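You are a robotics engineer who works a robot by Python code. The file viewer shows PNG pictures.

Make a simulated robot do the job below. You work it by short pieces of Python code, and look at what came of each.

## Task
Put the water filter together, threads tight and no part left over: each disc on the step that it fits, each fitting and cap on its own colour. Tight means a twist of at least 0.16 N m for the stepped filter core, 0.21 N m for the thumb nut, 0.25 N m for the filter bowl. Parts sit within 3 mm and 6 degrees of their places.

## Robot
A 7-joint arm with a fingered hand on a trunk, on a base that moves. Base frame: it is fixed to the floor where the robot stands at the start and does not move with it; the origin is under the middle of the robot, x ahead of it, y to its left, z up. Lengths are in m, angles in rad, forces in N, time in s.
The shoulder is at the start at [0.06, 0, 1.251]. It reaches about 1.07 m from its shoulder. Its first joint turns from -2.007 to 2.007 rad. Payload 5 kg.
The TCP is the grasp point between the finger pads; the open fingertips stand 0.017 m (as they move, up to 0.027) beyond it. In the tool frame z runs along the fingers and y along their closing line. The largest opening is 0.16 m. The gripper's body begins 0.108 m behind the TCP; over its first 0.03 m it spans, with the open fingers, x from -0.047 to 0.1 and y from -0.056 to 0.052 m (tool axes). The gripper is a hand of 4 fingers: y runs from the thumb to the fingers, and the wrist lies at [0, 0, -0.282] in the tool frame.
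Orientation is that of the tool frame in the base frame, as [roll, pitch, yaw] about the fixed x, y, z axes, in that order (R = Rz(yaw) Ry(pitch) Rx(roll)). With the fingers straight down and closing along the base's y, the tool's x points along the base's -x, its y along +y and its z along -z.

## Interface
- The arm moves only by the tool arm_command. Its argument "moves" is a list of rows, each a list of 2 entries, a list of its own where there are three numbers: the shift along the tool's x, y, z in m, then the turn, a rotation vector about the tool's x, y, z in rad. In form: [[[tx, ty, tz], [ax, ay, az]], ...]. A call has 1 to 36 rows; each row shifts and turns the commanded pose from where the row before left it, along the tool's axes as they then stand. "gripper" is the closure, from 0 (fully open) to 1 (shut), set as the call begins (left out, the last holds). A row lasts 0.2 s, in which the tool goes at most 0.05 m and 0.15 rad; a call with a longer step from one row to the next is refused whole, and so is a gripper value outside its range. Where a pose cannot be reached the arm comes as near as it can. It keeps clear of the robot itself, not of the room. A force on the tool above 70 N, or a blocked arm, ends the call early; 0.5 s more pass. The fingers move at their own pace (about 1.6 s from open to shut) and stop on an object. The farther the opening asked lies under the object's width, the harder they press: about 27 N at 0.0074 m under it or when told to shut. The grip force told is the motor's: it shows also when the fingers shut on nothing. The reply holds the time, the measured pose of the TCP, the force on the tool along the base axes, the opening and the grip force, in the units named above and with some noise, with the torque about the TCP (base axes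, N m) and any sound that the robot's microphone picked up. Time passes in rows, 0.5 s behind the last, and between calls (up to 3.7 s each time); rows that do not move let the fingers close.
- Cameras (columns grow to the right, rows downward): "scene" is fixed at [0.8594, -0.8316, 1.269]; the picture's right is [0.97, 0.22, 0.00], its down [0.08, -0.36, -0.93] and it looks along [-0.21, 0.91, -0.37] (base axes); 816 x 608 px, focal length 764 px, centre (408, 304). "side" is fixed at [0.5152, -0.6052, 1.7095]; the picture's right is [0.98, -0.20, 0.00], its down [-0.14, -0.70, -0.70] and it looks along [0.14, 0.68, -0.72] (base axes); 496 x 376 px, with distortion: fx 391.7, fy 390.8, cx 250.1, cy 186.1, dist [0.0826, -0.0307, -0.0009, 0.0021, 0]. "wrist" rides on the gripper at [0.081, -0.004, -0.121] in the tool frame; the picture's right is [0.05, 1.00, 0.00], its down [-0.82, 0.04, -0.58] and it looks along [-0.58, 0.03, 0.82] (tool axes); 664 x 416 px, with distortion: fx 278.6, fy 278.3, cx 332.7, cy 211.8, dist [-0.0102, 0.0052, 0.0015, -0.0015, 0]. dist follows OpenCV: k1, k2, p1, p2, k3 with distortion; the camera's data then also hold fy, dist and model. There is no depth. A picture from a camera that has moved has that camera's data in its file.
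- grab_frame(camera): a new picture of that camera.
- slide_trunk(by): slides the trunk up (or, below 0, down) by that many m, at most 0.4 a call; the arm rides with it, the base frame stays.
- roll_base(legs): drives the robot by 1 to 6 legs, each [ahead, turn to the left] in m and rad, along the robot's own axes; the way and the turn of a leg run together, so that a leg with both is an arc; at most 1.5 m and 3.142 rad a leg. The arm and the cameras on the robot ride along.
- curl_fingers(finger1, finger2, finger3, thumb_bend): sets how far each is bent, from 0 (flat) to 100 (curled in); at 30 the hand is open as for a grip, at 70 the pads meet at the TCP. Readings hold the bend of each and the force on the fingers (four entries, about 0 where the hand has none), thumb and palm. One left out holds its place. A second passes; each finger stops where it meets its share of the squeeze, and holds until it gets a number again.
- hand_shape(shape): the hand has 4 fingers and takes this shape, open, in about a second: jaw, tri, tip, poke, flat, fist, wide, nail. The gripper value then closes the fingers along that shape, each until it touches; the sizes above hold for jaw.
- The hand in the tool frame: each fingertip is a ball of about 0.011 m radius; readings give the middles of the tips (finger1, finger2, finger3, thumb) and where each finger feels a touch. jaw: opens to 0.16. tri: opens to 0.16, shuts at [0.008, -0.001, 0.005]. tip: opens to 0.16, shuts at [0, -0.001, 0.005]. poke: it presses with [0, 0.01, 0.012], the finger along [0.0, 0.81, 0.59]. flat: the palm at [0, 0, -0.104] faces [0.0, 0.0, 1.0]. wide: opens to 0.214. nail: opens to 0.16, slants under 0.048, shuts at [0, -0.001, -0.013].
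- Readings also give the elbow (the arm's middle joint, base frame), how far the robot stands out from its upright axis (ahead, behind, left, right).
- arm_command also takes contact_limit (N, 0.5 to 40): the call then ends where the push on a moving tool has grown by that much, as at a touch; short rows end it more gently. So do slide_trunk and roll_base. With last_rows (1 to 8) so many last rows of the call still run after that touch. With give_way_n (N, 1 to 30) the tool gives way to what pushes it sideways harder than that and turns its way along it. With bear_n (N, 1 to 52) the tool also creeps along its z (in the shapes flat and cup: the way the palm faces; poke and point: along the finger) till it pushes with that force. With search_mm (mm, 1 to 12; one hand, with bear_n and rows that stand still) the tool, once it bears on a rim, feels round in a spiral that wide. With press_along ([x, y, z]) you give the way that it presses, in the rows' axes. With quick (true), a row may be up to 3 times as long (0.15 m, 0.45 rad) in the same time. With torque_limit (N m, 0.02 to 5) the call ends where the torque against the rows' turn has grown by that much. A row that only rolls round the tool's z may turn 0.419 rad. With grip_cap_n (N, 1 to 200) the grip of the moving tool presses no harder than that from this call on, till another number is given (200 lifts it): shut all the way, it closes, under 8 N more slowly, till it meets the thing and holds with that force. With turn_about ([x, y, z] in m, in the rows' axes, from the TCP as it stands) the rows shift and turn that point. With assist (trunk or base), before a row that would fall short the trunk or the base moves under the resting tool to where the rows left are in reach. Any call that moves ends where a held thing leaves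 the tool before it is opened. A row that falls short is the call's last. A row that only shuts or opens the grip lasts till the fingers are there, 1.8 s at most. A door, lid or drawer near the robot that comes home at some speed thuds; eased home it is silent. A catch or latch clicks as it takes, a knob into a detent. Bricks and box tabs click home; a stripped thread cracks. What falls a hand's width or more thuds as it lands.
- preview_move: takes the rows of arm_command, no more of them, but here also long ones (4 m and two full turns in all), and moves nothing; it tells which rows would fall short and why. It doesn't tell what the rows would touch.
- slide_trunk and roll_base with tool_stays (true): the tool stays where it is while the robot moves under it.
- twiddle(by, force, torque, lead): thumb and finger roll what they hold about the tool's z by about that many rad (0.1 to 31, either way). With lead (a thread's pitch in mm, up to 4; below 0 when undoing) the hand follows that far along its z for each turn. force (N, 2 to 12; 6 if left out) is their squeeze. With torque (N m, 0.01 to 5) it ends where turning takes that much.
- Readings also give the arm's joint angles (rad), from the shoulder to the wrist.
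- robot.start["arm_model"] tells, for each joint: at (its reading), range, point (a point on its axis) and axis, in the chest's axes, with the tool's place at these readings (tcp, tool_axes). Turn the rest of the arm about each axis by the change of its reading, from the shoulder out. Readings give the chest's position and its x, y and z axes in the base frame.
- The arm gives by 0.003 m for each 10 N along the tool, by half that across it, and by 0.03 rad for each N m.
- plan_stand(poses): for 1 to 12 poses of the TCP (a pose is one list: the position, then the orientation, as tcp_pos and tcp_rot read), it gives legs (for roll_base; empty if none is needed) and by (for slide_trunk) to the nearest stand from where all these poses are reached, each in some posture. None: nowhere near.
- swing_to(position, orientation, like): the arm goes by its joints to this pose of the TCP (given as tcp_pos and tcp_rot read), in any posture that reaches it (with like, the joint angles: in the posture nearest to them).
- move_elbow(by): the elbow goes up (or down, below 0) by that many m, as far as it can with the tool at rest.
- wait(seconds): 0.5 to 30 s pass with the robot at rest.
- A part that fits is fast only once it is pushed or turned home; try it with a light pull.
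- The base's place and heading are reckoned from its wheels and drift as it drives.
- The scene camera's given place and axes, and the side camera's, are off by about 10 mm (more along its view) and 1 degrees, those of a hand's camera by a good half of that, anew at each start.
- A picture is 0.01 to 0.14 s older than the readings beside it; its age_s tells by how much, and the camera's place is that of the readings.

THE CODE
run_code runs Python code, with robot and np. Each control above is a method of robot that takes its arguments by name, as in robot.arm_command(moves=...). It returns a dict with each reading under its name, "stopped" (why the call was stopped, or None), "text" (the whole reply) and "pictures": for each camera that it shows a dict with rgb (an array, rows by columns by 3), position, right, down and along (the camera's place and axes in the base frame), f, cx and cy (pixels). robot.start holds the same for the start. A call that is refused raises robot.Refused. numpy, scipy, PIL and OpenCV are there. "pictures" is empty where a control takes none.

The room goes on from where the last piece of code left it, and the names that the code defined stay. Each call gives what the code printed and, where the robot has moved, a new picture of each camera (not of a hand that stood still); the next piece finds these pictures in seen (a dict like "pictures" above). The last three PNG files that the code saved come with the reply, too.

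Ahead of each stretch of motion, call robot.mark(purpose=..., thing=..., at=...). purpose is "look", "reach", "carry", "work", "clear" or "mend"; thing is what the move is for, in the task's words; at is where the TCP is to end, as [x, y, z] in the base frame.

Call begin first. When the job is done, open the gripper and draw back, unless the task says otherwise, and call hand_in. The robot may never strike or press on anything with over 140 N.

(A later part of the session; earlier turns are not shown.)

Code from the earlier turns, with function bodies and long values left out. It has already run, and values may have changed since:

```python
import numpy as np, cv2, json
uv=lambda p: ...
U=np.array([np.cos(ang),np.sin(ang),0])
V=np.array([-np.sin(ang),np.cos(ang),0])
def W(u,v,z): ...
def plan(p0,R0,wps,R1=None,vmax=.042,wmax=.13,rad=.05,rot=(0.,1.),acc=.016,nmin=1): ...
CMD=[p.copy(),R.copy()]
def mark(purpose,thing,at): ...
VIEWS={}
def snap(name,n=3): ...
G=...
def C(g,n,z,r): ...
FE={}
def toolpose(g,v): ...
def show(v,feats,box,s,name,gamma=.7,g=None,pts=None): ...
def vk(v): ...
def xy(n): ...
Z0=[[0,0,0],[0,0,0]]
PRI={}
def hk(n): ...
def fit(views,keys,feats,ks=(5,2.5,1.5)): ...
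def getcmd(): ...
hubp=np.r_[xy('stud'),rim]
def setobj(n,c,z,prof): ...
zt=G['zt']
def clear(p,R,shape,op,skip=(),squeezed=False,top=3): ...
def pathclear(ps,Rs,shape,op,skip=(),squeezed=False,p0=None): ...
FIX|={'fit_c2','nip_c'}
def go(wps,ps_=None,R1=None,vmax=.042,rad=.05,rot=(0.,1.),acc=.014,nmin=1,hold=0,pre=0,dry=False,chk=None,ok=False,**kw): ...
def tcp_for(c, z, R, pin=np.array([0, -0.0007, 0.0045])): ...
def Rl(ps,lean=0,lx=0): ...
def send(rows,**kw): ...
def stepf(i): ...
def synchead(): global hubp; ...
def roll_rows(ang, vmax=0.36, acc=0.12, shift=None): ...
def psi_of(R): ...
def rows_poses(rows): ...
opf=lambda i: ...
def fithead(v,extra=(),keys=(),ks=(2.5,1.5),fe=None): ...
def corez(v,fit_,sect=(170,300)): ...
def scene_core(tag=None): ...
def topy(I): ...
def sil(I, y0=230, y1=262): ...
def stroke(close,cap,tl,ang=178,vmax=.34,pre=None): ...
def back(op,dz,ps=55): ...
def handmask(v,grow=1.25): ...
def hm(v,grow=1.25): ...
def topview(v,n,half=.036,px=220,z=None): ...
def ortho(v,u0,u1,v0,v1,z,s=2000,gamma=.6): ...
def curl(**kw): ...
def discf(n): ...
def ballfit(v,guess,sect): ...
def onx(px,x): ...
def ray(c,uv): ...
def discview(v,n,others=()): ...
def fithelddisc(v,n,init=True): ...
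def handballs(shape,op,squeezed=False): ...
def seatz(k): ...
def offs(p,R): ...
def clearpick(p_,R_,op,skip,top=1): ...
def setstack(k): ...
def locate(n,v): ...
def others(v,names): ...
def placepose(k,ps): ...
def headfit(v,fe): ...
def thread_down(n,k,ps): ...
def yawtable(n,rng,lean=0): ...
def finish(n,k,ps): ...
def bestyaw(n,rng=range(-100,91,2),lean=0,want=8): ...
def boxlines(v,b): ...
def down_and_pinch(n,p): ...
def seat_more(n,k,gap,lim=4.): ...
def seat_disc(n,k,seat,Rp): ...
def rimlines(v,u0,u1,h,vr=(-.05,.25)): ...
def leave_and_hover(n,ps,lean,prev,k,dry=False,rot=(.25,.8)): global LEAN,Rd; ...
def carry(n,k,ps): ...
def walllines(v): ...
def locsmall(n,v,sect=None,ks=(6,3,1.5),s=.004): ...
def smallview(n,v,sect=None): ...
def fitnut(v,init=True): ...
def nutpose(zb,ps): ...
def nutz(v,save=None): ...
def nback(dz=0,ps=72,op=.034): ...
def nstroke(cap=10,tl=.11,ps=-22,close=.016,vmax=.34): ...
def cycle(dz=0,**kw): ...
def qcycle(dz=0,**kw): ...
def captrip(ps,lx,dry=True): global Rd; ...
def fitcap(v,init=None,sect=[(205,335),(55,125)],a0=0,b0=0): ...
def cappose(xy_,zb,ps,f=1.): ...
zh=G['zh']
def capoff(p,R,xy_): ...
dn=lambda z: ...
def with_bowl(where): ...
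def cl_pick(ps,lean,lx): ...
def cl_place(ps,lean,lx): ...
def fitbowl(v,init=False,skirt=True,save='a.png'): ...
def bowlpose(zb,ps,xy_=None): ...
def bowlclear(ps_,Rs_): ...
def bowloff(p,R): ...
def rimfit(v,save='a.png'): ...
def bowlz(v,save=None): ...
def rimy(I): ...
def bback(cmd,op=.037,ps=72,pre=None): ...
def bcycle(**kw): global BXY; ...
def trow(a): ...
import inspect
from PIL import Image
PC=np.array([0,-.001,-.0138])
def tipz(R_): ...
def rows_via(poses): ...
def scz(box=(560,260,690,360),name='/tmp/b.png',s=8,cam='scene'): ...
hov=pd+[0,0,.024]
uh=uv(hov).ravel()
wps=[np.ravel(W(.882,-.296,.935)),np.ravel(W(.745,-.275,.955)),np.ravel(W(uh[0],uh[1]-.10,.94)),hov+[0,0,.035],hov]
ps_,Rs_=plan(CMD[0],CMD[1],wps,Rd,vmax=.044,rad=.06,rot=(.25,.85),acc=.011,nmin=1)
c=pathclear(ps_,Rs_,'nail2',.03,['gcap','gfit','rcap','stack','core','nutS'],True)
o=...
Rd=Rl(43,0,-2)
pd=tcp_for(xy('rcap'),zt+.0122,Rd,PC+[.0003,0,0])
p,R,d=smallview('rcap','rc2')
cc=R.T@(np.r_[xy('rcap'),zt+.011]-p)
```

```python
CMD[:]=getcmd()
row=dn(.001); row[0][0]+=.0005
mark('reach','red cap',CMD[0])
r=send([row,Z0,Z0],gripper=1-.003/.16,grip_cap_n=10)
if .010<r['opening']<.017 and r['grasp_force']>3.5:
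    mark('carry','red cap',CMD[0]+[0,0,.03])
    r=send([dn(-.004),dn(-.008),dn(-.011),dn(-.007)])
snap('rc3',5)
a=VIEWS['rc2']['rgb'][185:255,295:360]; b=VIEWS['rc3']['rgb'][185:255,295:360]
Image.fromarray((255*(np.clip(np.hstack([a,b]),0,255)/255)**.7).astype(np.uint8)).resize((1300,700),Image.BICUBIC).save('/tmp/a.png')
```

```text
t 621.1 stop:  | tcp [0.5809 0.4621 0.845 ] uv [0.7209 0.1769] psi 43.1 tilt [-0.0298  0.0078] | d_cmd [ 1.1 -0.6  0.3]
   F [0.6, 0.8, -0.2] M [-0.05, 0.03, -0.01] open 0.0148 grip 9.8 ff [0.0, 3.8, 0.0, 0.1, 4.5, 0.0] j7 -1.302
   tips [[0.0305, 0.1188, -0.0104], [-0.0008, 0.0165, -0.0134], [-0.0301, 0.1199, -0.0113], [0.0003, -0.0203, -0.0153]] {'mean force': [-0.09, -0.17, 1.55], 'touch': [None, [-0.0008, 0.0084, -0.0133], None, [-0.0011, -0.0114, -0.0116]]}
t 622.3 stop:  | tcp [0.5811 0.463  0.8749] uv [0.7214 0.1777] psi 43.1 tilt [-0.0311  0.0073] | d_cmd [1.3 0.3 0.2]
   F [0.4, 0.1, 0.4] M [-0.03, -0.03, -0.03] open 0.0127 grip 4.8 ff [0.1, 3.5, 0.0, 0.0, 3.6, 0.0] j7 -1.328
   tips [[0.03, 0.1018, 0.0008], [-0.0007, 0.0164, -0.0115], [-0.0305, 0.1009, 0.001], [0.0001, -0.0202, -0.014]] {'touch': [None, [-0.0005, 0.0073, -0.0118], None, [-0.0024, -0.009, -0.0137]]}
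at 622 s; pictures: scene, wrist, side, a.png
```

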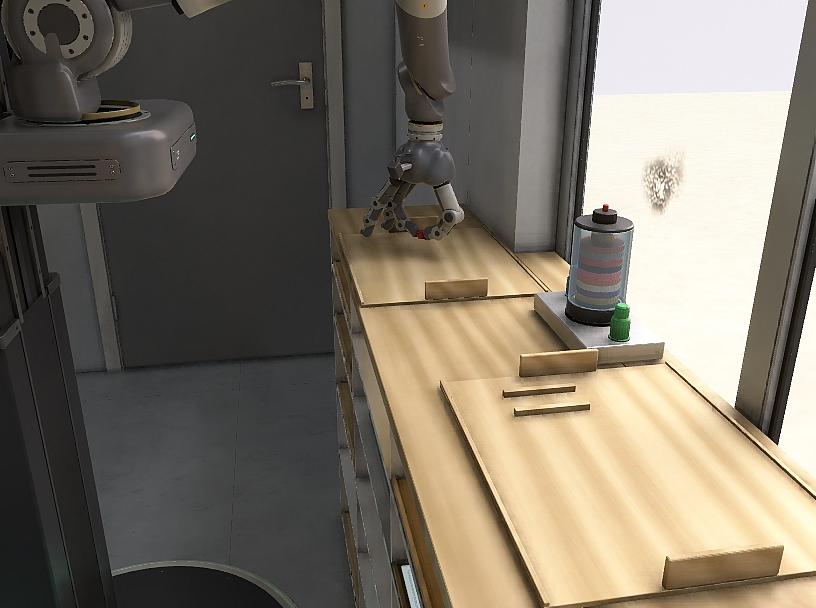

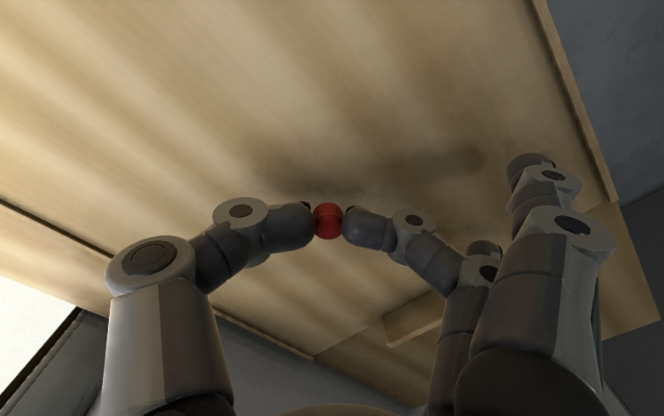

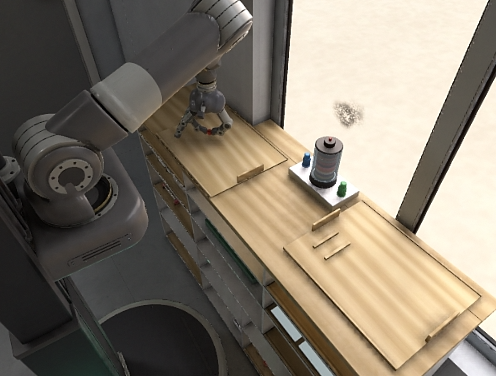

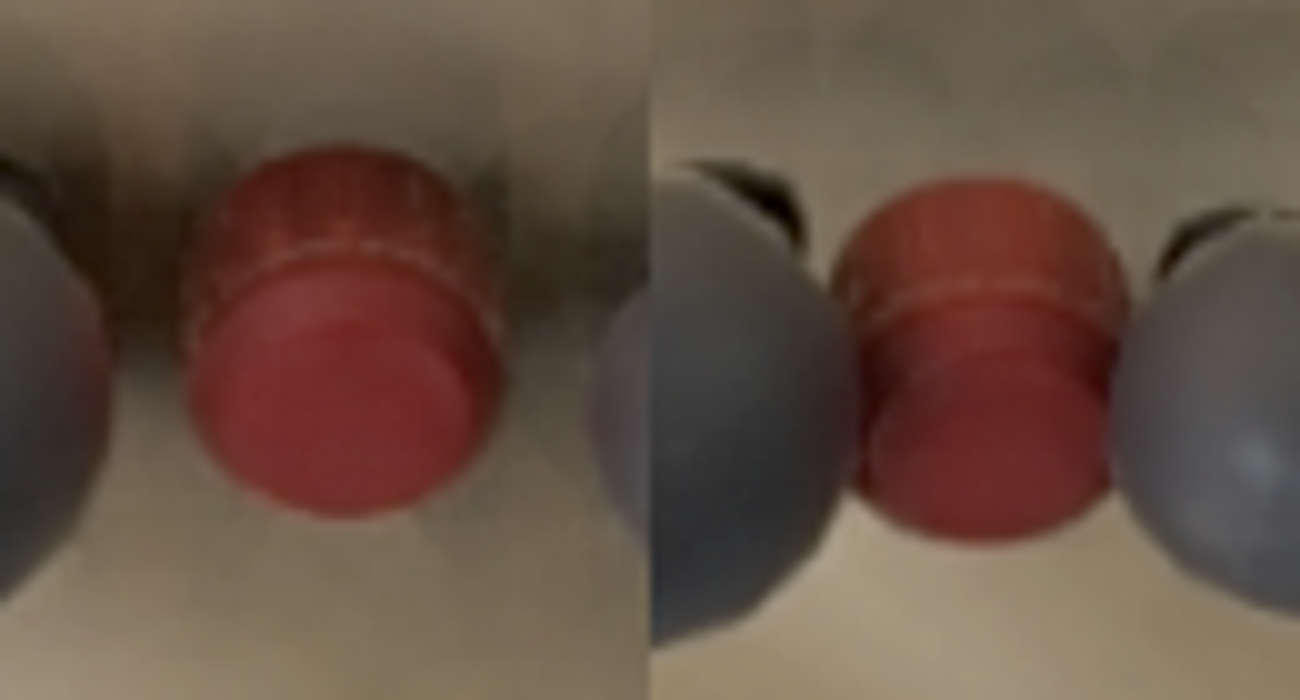

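```python
GREEN={k:G[k] for k in('cap_r','cap_h','cap_s','cap_tr')}
G['cap_r']=G['rcap_r']; G['cap_h']=G['rcap_h']; G['cap_s']=G['rcap_h']-G['rcap_s']; G['cap_tr']=G['rcap_tr']
res={}
for v,ini in(('rc2',(.0008,-.0009,-.0016)),('rc3',(-.0008,-.001,-.0019))):
    im=fitcap(v,ini,a0=np.radians(2),b0=0); res[v]=np.array([G[k] for k in hk('hw')])
im.save('/tmp/a.png')
print((res['rc3']-res['rc2'])*1e3)
print([k for k in FE if k.startswith('bw')])
print({k:round(G[k]*1e3,2) for k in G if k.startswith('bw')})
```

```text
held (np.float64(3.158449246285012), 37) {'x': (1.03, 0.37), 'y': (-0.81, 0.18), 'z': (-2.09, 0.49), 'a': (25.74, 15.09), 'b': (-12.55, 12.51)}
held (np.float64(3.9259593101951444), 40) {'x': (-1.24, 0.37), 'y': (-1.58, 0.17), 'z': (-1.72, 0.48), 'a': (69.56, 13.54), 'b': (-7.47, 15.35)}
[-2.2738 -0.7643  0.3696 43.8245  5.086 ]
['bw_o', 'bw_p', 'bw_k', 'bw_s']
{'bw0:0': np.float64(0.03), 'bw0:1': np.float64(0.07), 'bw0:2': np.float64(0.06), 'bw0:3': np.float64(0.34), 'bw0:4': np.float64(-1.24), 'bw0:5': np.float64(-0.01), 'bw1:0': np.float64(-0.51), 'bw1:1': np.float64(0.0), 'bw1:2': np.float64(0.23), 'bw1:3': np.float64(-0.54), 'bw1:4': np.float64(-0.77), 'bw1:5': np.float64(0.01), 'bw3:0': np.float64(0.03), 'bw3:1': np.float64(0.61), 'bw3:2': np.float64(0.08), 'bw3:3': np.float64(0.66), 'bw3:4': np.float64(-0.0), 'bw3:5': np.float64(0.12), 'bw4:0': np.float64(0.26), 'bw4:1': np.float64(0.33), 'bw4:2': np.float64(-0.32), 'bw4:3': np.float64(0.03), 'bw4:4': np.float64(-0.36), 'bw4:5': np.float64(0.67), 'bw5:0': np.float64(-0.24), 'bw5:1': np.float64(-0.06), 'bw5:2': np.float64(-0.45), 'bw5:3': np.float64(-0.27), 'bw5:4': np.float64(0.09), 'bw5:5': np.float64(0.53), 'bw6:0': np.float64(-0.35), 'bw6:1': np.float64(-0.1), 'bw6:2': np.float64(-0.5), 'bw6:3': np.float64(-0.3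), 'bw6:4': np.float64(0.19), 'bw6:5': np.float64(0.39), 'bw_m1:0': np.float64(-0.13), 'bw_m1:1': np.float64(-0.04), 'bw_m1:2': np.float64(-0.03), 'bw_m1:3': np.float64(0.34), 'bw_m1:4': np.float64(0.46), 'bw_m1:5': np.float64(0.08), 'bw_f3:0': np.float64(-0.85), 'bw_f3:1': np.float64(-0.03), 'bw_f3:2': np.float64(-0.53), 'bw_f3:3': np.float64(0.02), 'bw_f3:4': np.float64(0.6), 'bw_f3:5': np.float64(0.07)}
at 622 s; pictures: a.png
```

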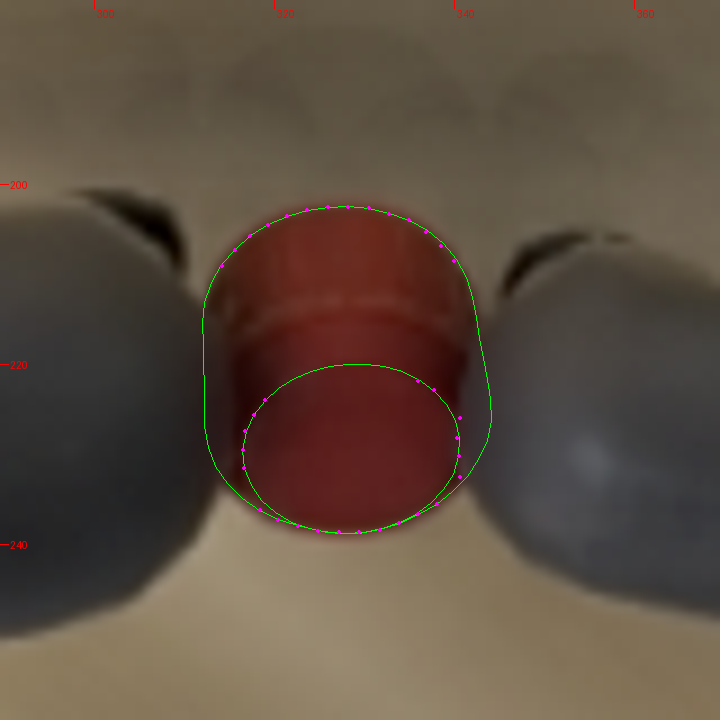

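```python
for k,v_ in zip(hk('hw'),(-.0013,-.0015,-.0015,.055,0.)): G[k]=v_
vxy=hubp[:2]+np.array([.0007,0.])
pb,Rb=cappose(vxy,1.0365,43); print(pb,uv(pb))
wps=[CMD[0]+[0,0,.05]+.015*np.r_[-V[:2],0],np.ravel(W(.83,-.07,1.055)),pb+[0,0,.022],pb]
mark('carry','red cap',pb-[0,0,.019])
r=go(wps,R1=Rb,vmax=.036,rad=.06,acc=.008,chk=('nail2',.013,['rcap','stack','core','nutS'],True))
snap('rc4',5)
print({k:round(G[k]*1e3,2) for k in('bowl_H','knob_H','knob_r','plate_r','plate_tr','plate_t')},[k for k in G if 'vent' in k])
zoom_=np.clip(VIEWS['rc4']['rgb'],0,255)[120:270,250:410]
Image.fromarray((255*(zoom_/255)**.7).astype(np.uint8)).resize((1120,1050),Image.BICUBIC).save('/tmp/a.png')
scz((555,160,655,250),s=10)
```

```text
[0.8923 0.1812 1.0351] [[ 0.8863 -0.2084  1.0351]]
18 rows; clearance [(13.2, 'bowl', 'th', 18), (21.6, 'pane', 'body', 18), (27.2, 'h1', 'f3', 1), (36.5, 'rimF', 'f1', 1)]
every row is in reach
t 626.3 stop:  | tcp [0.893  0.1792 1.0361] uv [ 0.8861 -0.2105] psi 43.2 tilt [-0.0508  0.0174] | d_cmd [ 0.7 -2.   1. ]
   F [-0.1, 0.1, -0.5] M [-0.01, -0.02, 0.01] open 0.0118 grip 4.4 ff [0.0, 4.2, 0.0, 0.0, 4.4, 0.1] j7 -2.395
   tips [[0.0301, 0.1005, 0.0014], [-0.0007, 0.0164, -0.0115], [-0.0304, 0.1006, 0.0004], [-0.0003, -0.0185, -0.0134]] {'touch': [None, [-0.0021, 0.0082, -0.0115], None, [-0.0019, -0.0086, -0.0131]]}
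{'bowl_H': np.float64(130.18), 'knob_H': np.float64(144.31), 'knob_r': np.float64(14.69), 'plate_r': np.float64(38.52), 'plate_tr': np.float64(36.41), 'plate_t': np.float64(3.95)} ['vent_H', 'vent_r', 'vent_x', 'vent_y']
at 626 s; pictures: scene, wrist, side, a.png, b.png
```

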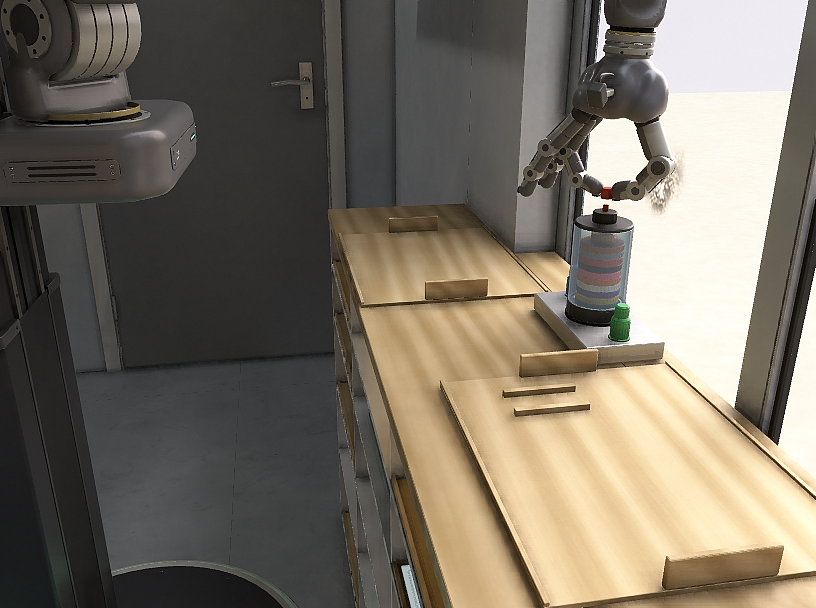

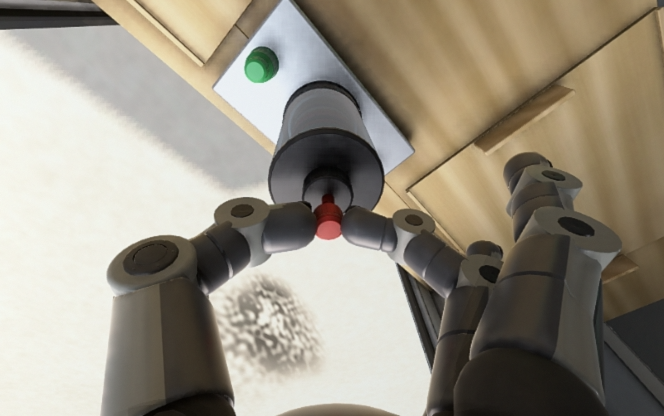

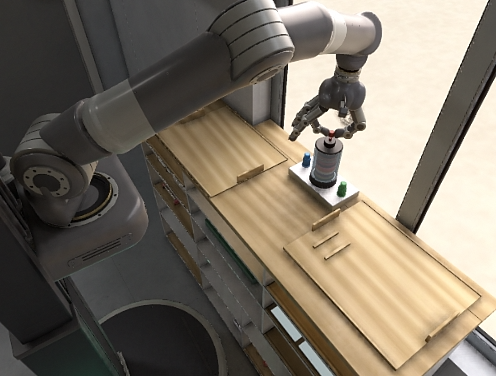

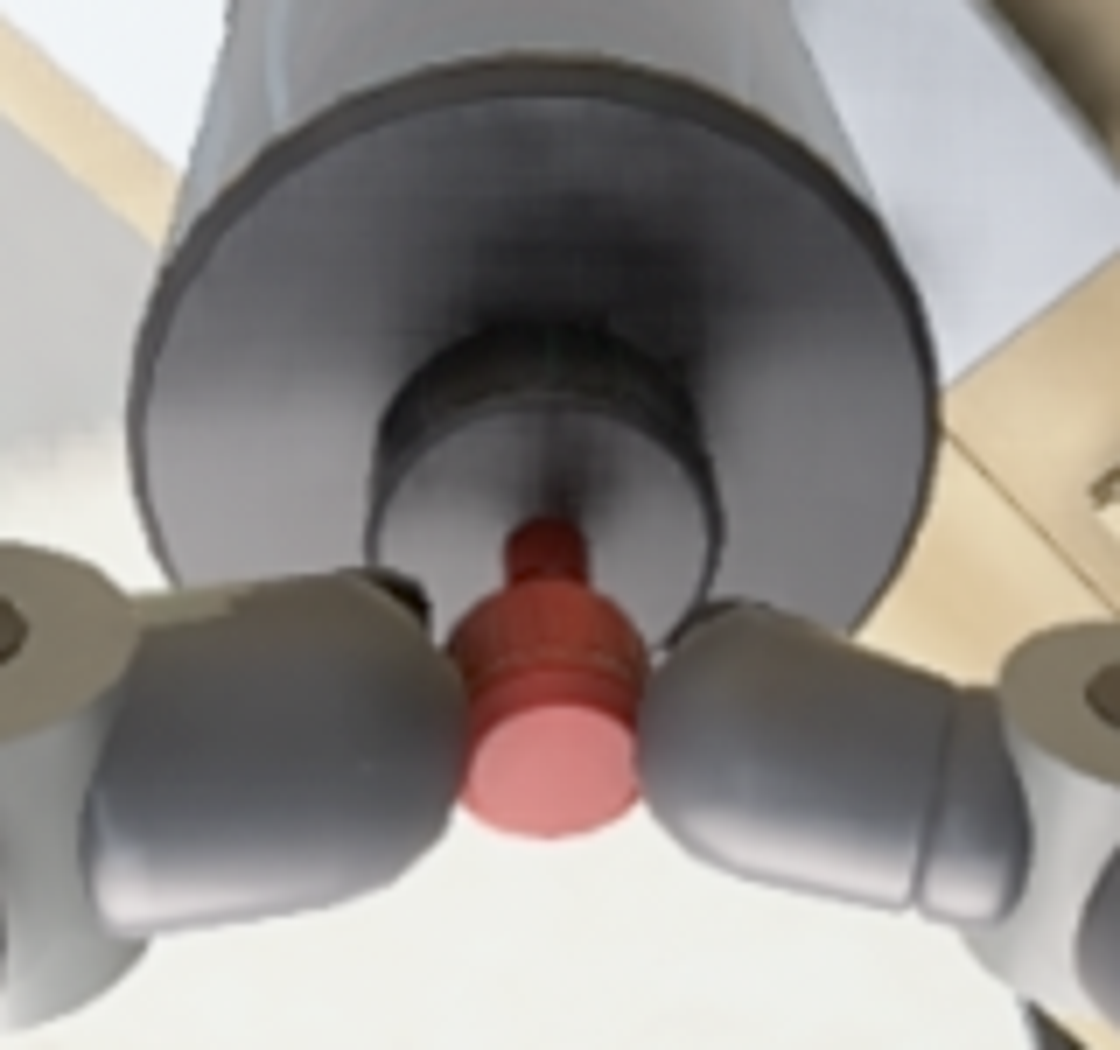

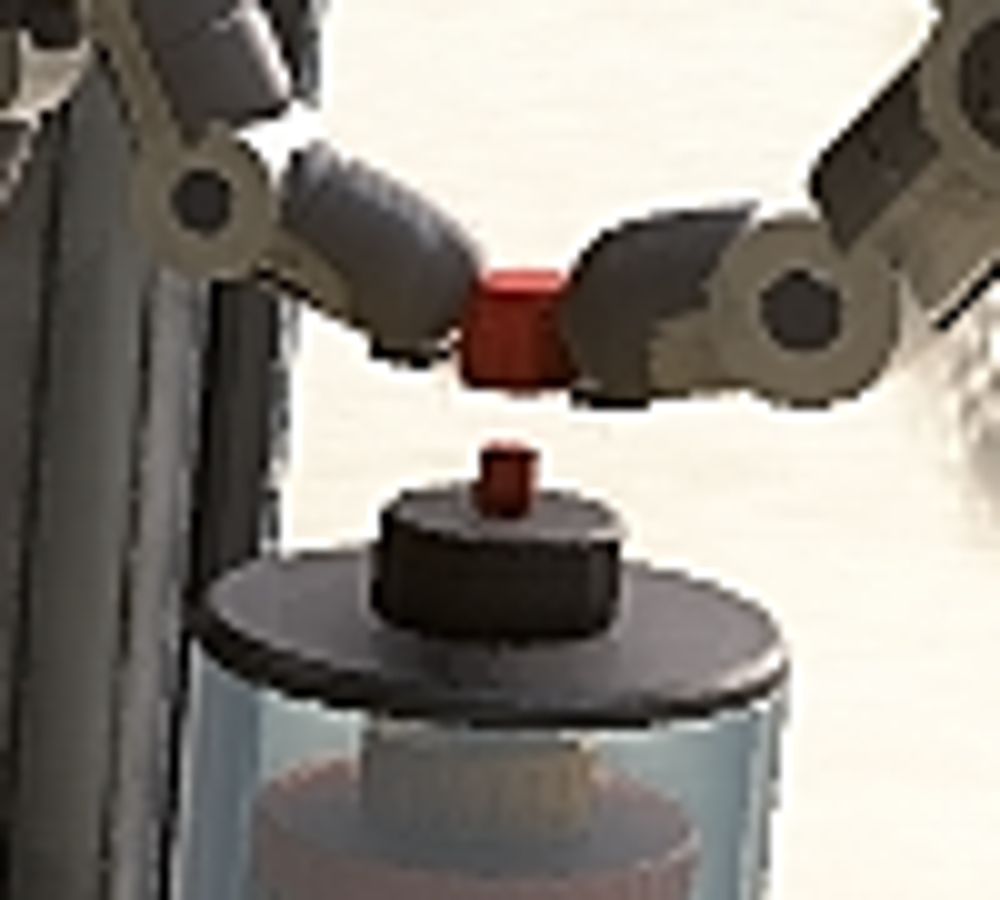

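```python
G['vt_x'],G['vt_y']=vxy; PRI['vt_x']=(vxy[0],.003); PRI['vt_y']=(vxy[1],.003); G['vt_z']=zh+.0054; PRI['vt_z']=(zh+.0054,.0008); FIX.update(['vt_x','vt_y','vt_z'])
FE['vt_o']=('hull',lambda g:[C(g,'vt',g['vt_z']+g['bowl_H']-g['plate_t'],g['plate_r']),C(g,'vt',g['vt_z']+g['bowl_H']-.0012,g['plate_r']),C(g,'vt',g['vt_z']+g['bowl_H'],g['plate_tr'])],{'mode':'rgb','pol':1})
FE['vt_p']=('hull',lambda g:[C(g,'vt',g['vt_z']+g['bowl_H'],g['plate_tr'])],{'mode':'rgb','pol':-1})
FE['vt_k']=('hull',lambda g:[C(g,'vt',g['vt_z']+g['knob_H'],g['knob_r']-.0003)],{'mode':'rgb','pol':-1})
FE['vt_v']=('hull',lambda g:[C(g,'vt',g['vt_z']+g['knob_H'],g['vent_r']),C(g,'vt',g['vt_z']+g['vent_H'],g['vent_r'])],{'mode':'chroma','thr':4})
v='rc4'
o=fit([v],vk(v)+['vt_x','vt_y','vt_z'],[(v,'vt_o',[(165,380)]),(v,'vt_p',[(170,375)]),(v,'vt_k',[(180,370)])],ks=(4,2,1.5)); p,R=toolpose(G,v)
print(o[:2],(xy('vt')-vxy)*1e3,(G['vt_z']-zh)*1e3,(p-CMD[0])*1e3)
show(v,['vt_o','vt_p','vt_k','vt_v'],(260,120,395,245),7,'/tmp/a.png')
im=fitcap(v,(-.0013,-.0015,-.0015),sect=[(205,245),(295,335),(55,125)],a0=.055,b0=0); im.save('/tmp/b.png')
c=capoff(p,R,xy('vt')); print('bottom over vent top',(c[2]-G['vt_z']-G['vent_H'])*1e3,'over knob',(c[2]-G['vt_z']-G['knob_H'])*1e3)
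```

```text
(np.float64(7.736684237617564), 88) [-0.2338 -1.1324] 6.1321688654235595 [ 0.2643 -2.2112  0.4414]
held (np.float64(6.593905250543115), 43) {'x': (-2.24, 0.42), 'y': (-1.59, 0.16), 'z': (-1.07, 0.5), 'a': (83.06, 12.96), 'b': (-20.51, 9.85)}
   cap-nipple xy [ 0.91 -0.23] bottom above plate 168.5 tilt [33.  5.]
bottom over vent top 10.029056386564234 over knob 18.092113954272264
at 626 s; pictures: a.png, b.png
```

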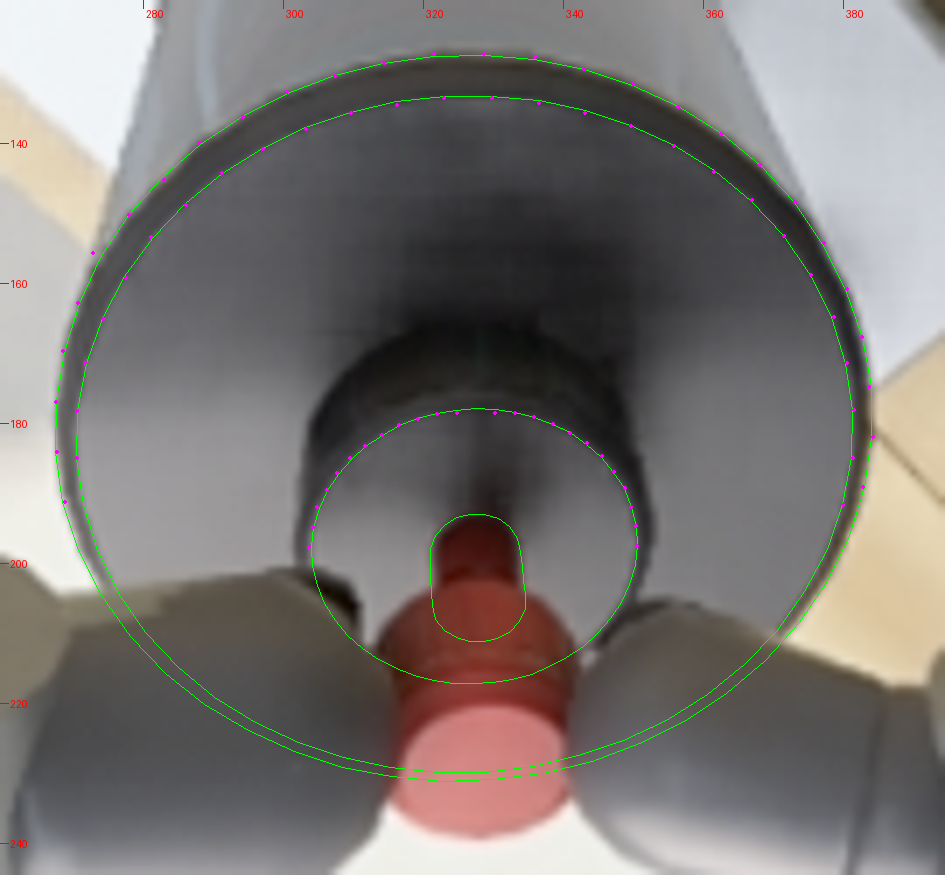

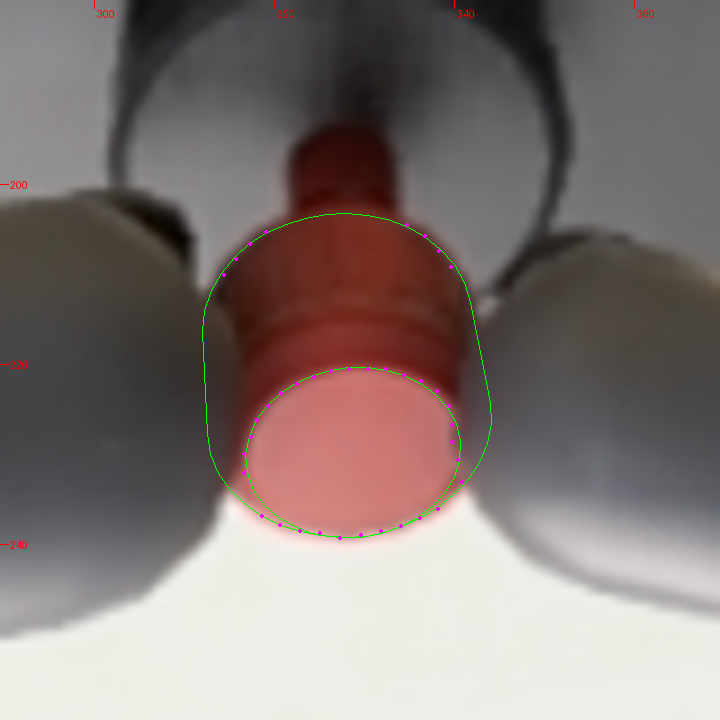

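```python
off=np.array([-.0007,.0003,0]); p_=CMD[0].copy()
mark('carry','red cap',p_+off-[0,0,.018])
r=go([p_+off-[0,0,.004],p_+off-[0,0,.0215]],vmax=.0025,acc=.0025,rad=.001,contact_limit=4)
v='rc5'; snap(v,4)
o=fit([v],vk(v),[(v,'vt_o',[(185,355)]),(v,'vt_p',[(190,350)]),(v,'vt_k',[(215,325)])],ks=(4,2,1.5)); p,R=toolpose(G,v); print(o[:2],(p-CMD[0])*1e3)
im=fitcap(v,(-.002,-.0015,-.0013),sect=[(215,325),(55,125)],a0=.06,b0=0)
c=capoff(p,R,xy('vt')); print('over knob',(c[2]-G['vt_z']-G['knob_H'])*1e3)
show(v,['vt_k'],(280,160,380,255),9,'/tmp/a.png'); scz((565,175,645,245),s=12)
```

```text
t 628.7 stop: stopped in row 9: the force on the tool changed by as much as was asked; the commanded pos | tcp [0.8914 0.1814 1.0164] uv [ 0.8856 -0.2079] psi 43.2 tilt [-0.0508  0.0174] | d_cmd [-0.2 -0.1  2.8]
   F [0.6, 0.1, 2.1] M [0.02, 0.04, 0.0] open 0.0122 grip 6.0 ff [0.0, 6.0, 0.0, 0.0, 6.1, 0.0] j7 -2.365
   tips [[0.0298, 0.0967, 0.0042], [-0.0007, 0.0164, -0.0115], [-0.0298, 0.0971, 0.0044], [-0.0003, -0.0185, -0.0134]] {'touch': [None, [-0.0012, 0.0075, -0.0123], None, [-0.0022, -0.0095, -0.0138]]}
(np.float64(7.187798149275267), 53) [ 0.7434 -1.5332 -0.0954]
held (np.float64(15.334150105416889), 48) {'x': (-1.24, 0.44), 'y': (-1.25, 0.2), 'z': (-2.8, 0.59), 'a': (49.27, 15.46), 'b': (6.37, 11.64)}
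   cap-nipple xy [-0.08 -0.16] bottom above plate 151.1 tilt [-8. -8.]
over knob 0.6175029009749811
at 629 s; pictures: scene, wrist, side, a.png, b.png
```

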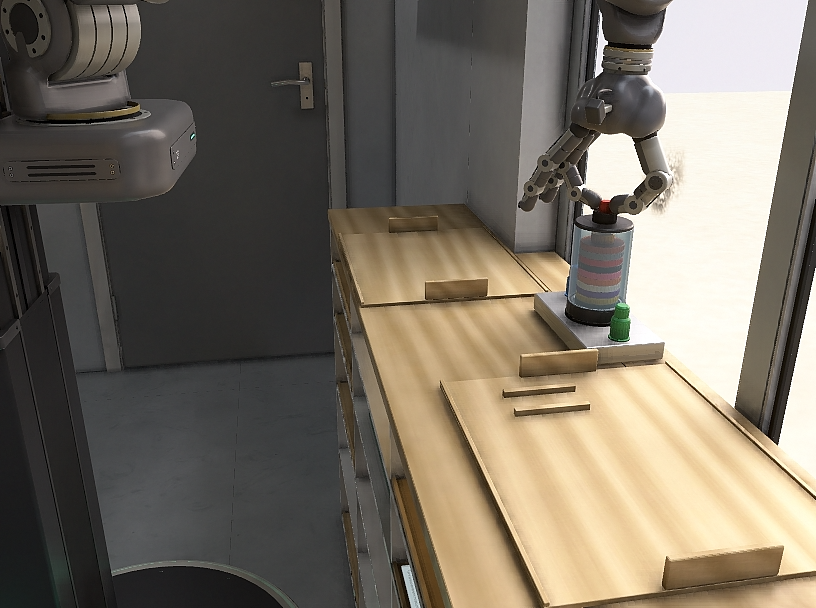

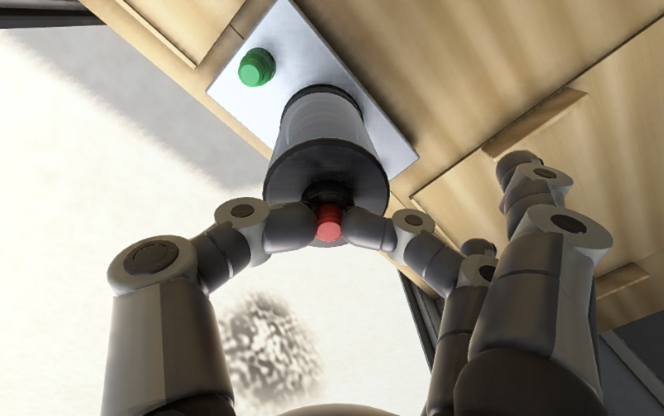

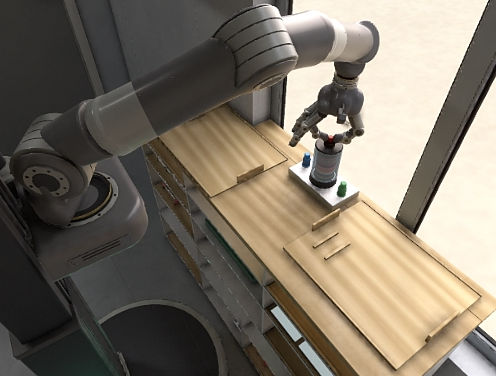

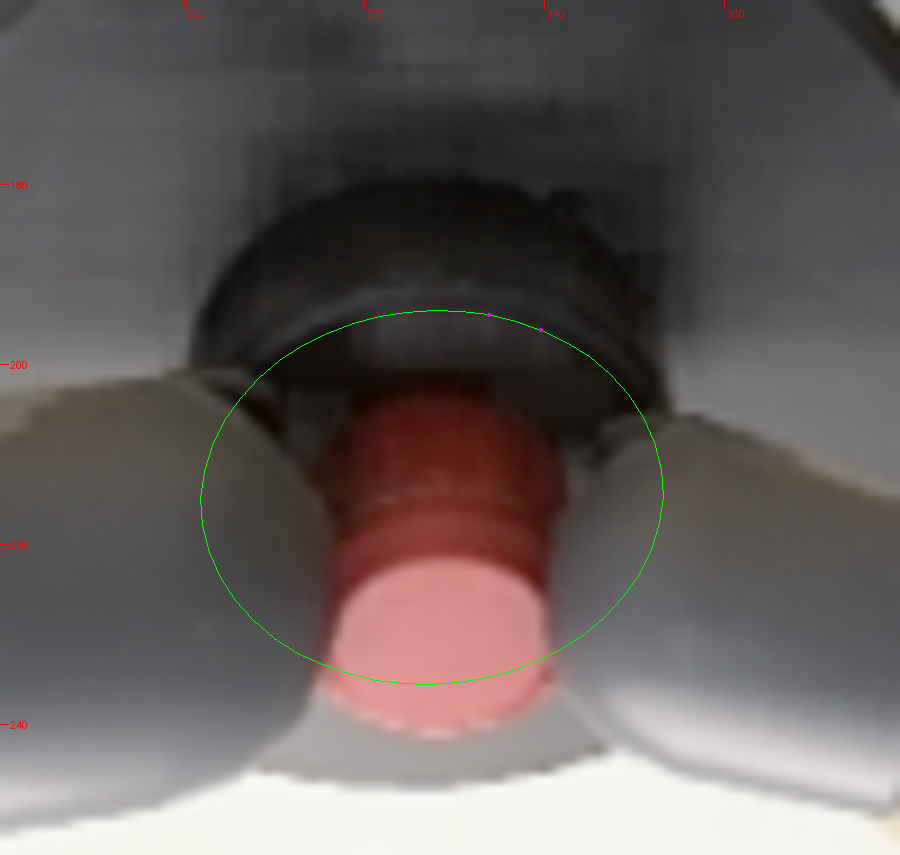

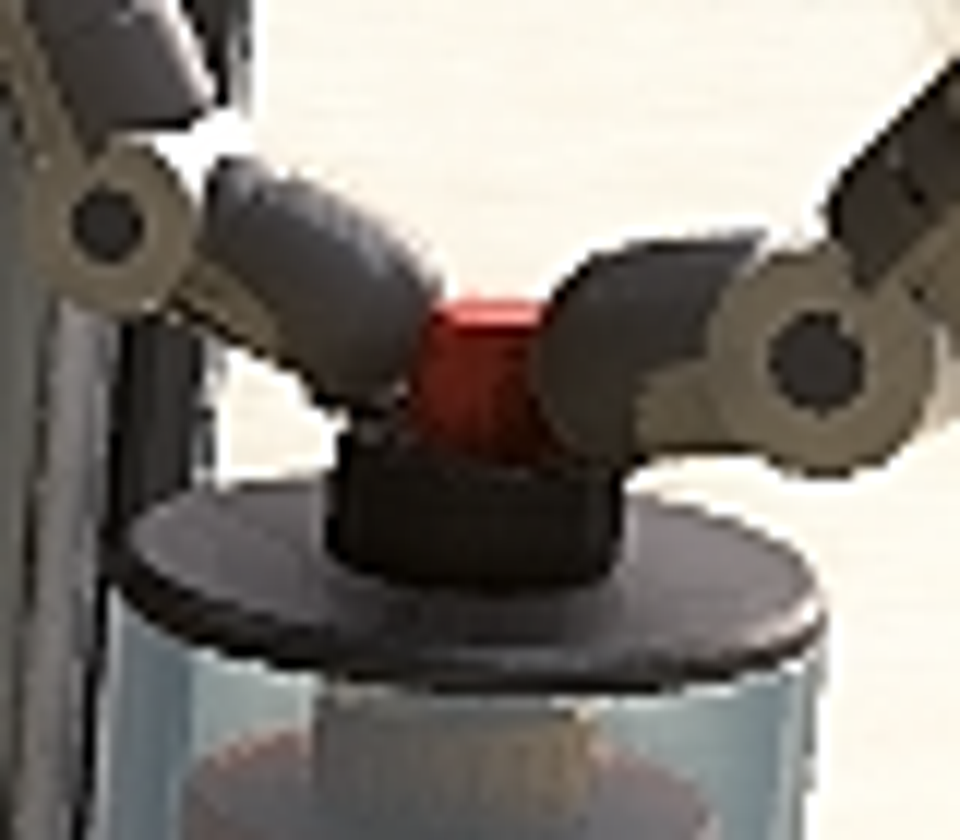

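```python
CMD[:]=getcmd()
mark('work','red cap',CMD[0]-[0,0,.002])
r=send([dn(.001),dn(.001),Z0]); print(r.get('heard'),r['contact_force'])
mark('clear','red cap',CMD[0]+[0,0,.002])
r=send([dn(-.002),Z0],gripper=1-.026/.16); print(r.get('heard'))
v='rc6'; snap(v,4)
show(v,[],(280,160,380,255),9,'/tmp/a.png'); scz((565,175,645,245),s=12)
```

```text
t 629.5 stop:  | tcp [0.8914 0.1815 1.0159] uv [ 0.8856 -0.2078] psi 43.2 tilt [-0.0504  0.0183] | d_cmd [-0.5  0.3  1. ]
   F [0.2, -0.3, 4.0] M [0.0, 0.0, 0.03] open 0.0122 grip 10.7 ff [0.0, 9.6, 0.0, 0.0, 10.9, 0.1] j7 -2.363
   tips [[0.0308, 0.095, 0.0053], [0.0007, 0.0147, -0.0122], [-0.0301, 0.0935, 0.0045], [-0.0003, -0.0185, -0.0134]] {'touch': [None, [-0.0003, 0.0083, -0.0123], None, [-0.0021, -0.0099, -0.0122]]}
None [0.2, -0.3, 4.0]
t 630.4 stop:  | tcp [0.8916 0.181  1.0167] uv [ 0.8856 -0.2083] psi 43.2 tilt [-0.0508  0.0174] | d_cmd [-0.3 -0.2 -0.2]
   F [-0.7, -0.6, -0.2] M [0.0, -0.03, -0.02] open 0.0209 grip 0.1 ff [0.0, 0.0, 0.0, 0.0, 0.5, 0.0] j7 -2.363
   tips [[0.0295, 0.0989, 0.0029], [-0.0001, 0.0205, -0.0125], [-0.0298, 0.0989, 0.0034], [-0.0006, -0.024, -0.0139]] {'touch': [None, None, None, [-0.0061, -0.0158, -0.0024]], 'heard': 'snap'}
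snap
at 630 s; pictures: scene, wrist, side, a.png, b.png
```

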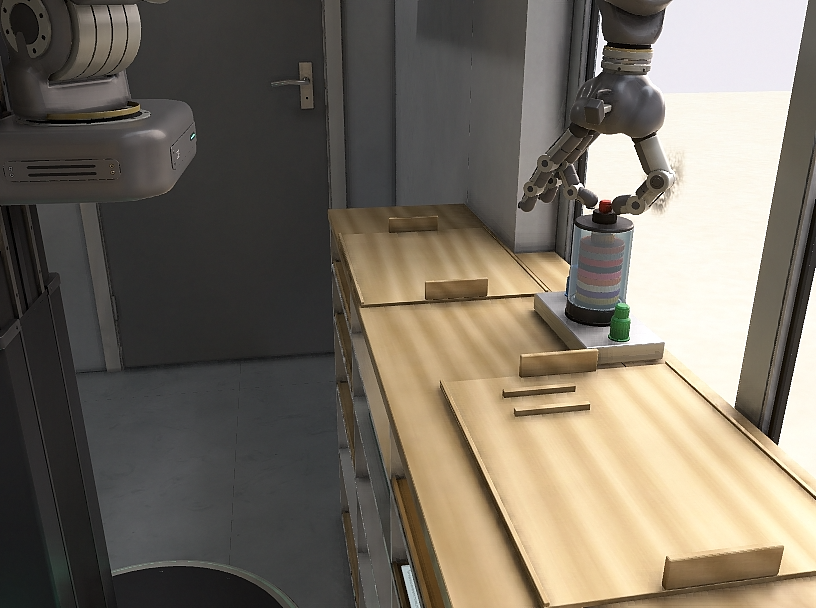

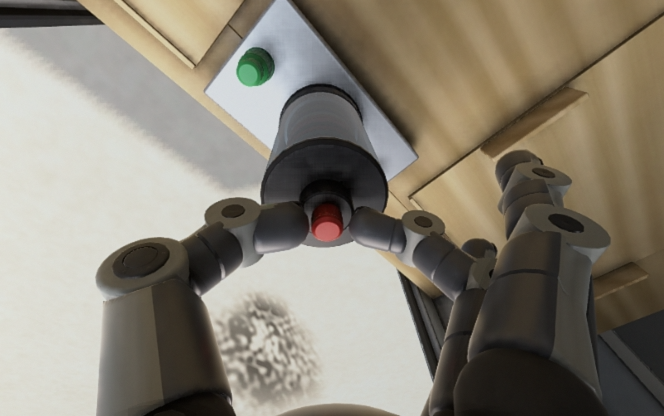

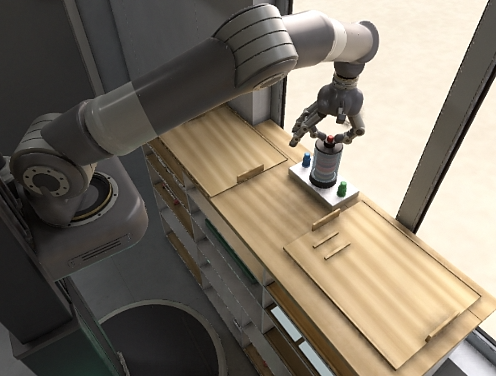

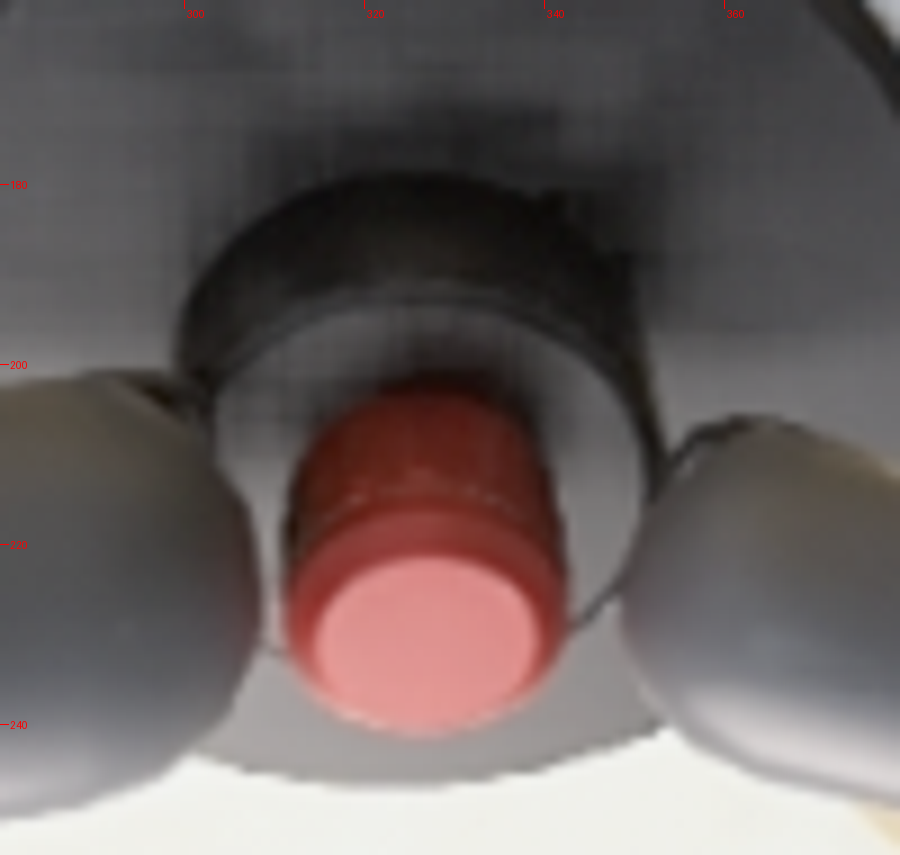

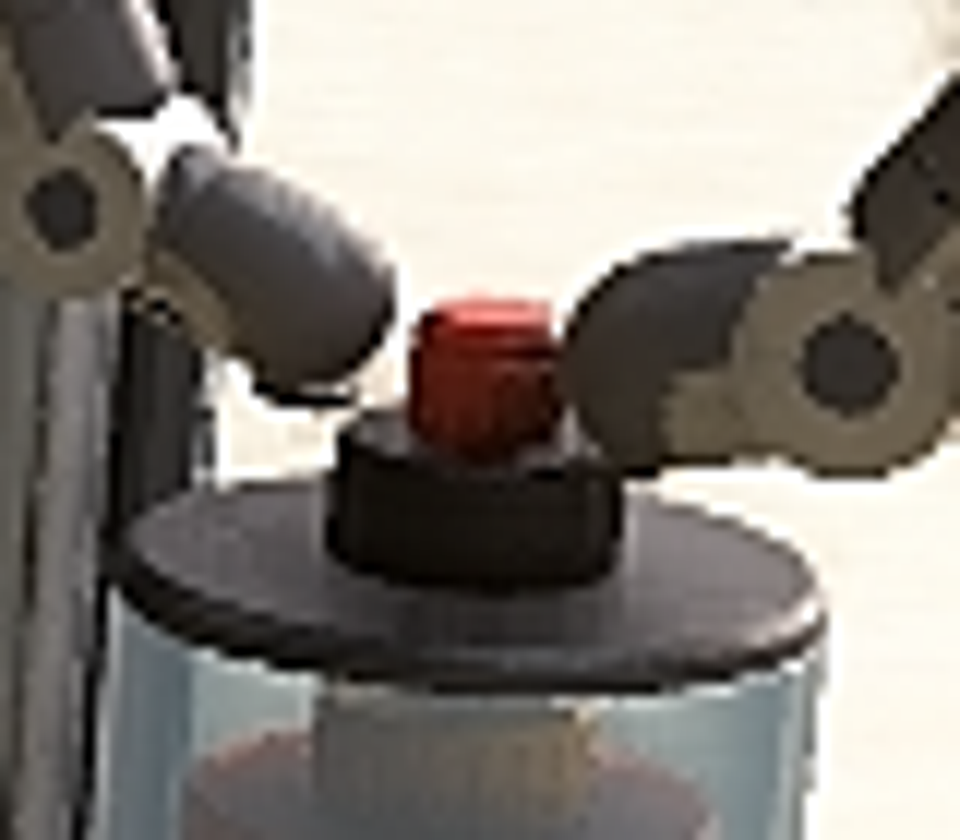

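```python
setobj('rcap',xy('vt'),1.018,[(.0086,0,.014)])
p0=CMD[0].copy(); end=np.ravel(W(.70,-.22,1.12))
wps=[p0+[0,0,.075]-.006*np.r_[U[:2],0],end]
ps_,Rs_=plan(CMD[0],CMD[1],wps,None,vmax=.04,rad=.04,acc=.012,nmin=1)
print(pathclear(ps_,Rs_,'nail2',lambda i:min(.16,.026+.02*i),['stack','core','nutS'],False))
mark('clear','water filter',end)
r=go(wps,vmax=.04,rad=.04,acc=.012,chk=('nail2',lambda i:min(.16,.026+.02*i),['stack','core','nutS','bowl','rcap'],False),gripper=0)
scz((520,185,680,375),'/tmp/a.png',6); scz((275,120,375,220),'/tmp/b.png',10,'side')
```

```text
[(6.7, 'rcap', 'th', 1), (7.3, 'bowl', 'th', 1), (22.1, 'pane', 'body', 1), (115.9, 'gcap', 'th', 1)]
9 rows; clearance [(22.1, 'pane', 'body', 1), (115.9, 'gcap', 'th', 1), (121.3, 'bcapS', 'f2', 1), (123.5, 'gfit', 'th', 1)]
every row is in reach
t 632.7 stop:  | tcp [0.7278 0.093  1.1178] uv [ 0.7    -0.2198] psi 43.2 tilt [-0.0478  0.0194] | d_cmd [-0.1  0.2 -2.2]
   F [-0.2, 0.4, -0.3] M [0.01, 0.01, 0.01] open 0.1585 grip 0.1 ff [0.1, 0.1, 0.1, 0.0, 0.0, 0.0] j7 -2.325
   tips [[0.0296, 0.1255, -0.0152], [0.0001, 0.0898, 0.0055], [-0.0296, 0.1245, -0.0156], [-0.0002, -0.0932, 0.004]] {}
at 633 s; pictures: scene, wrist, side, a.png, b.png
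```

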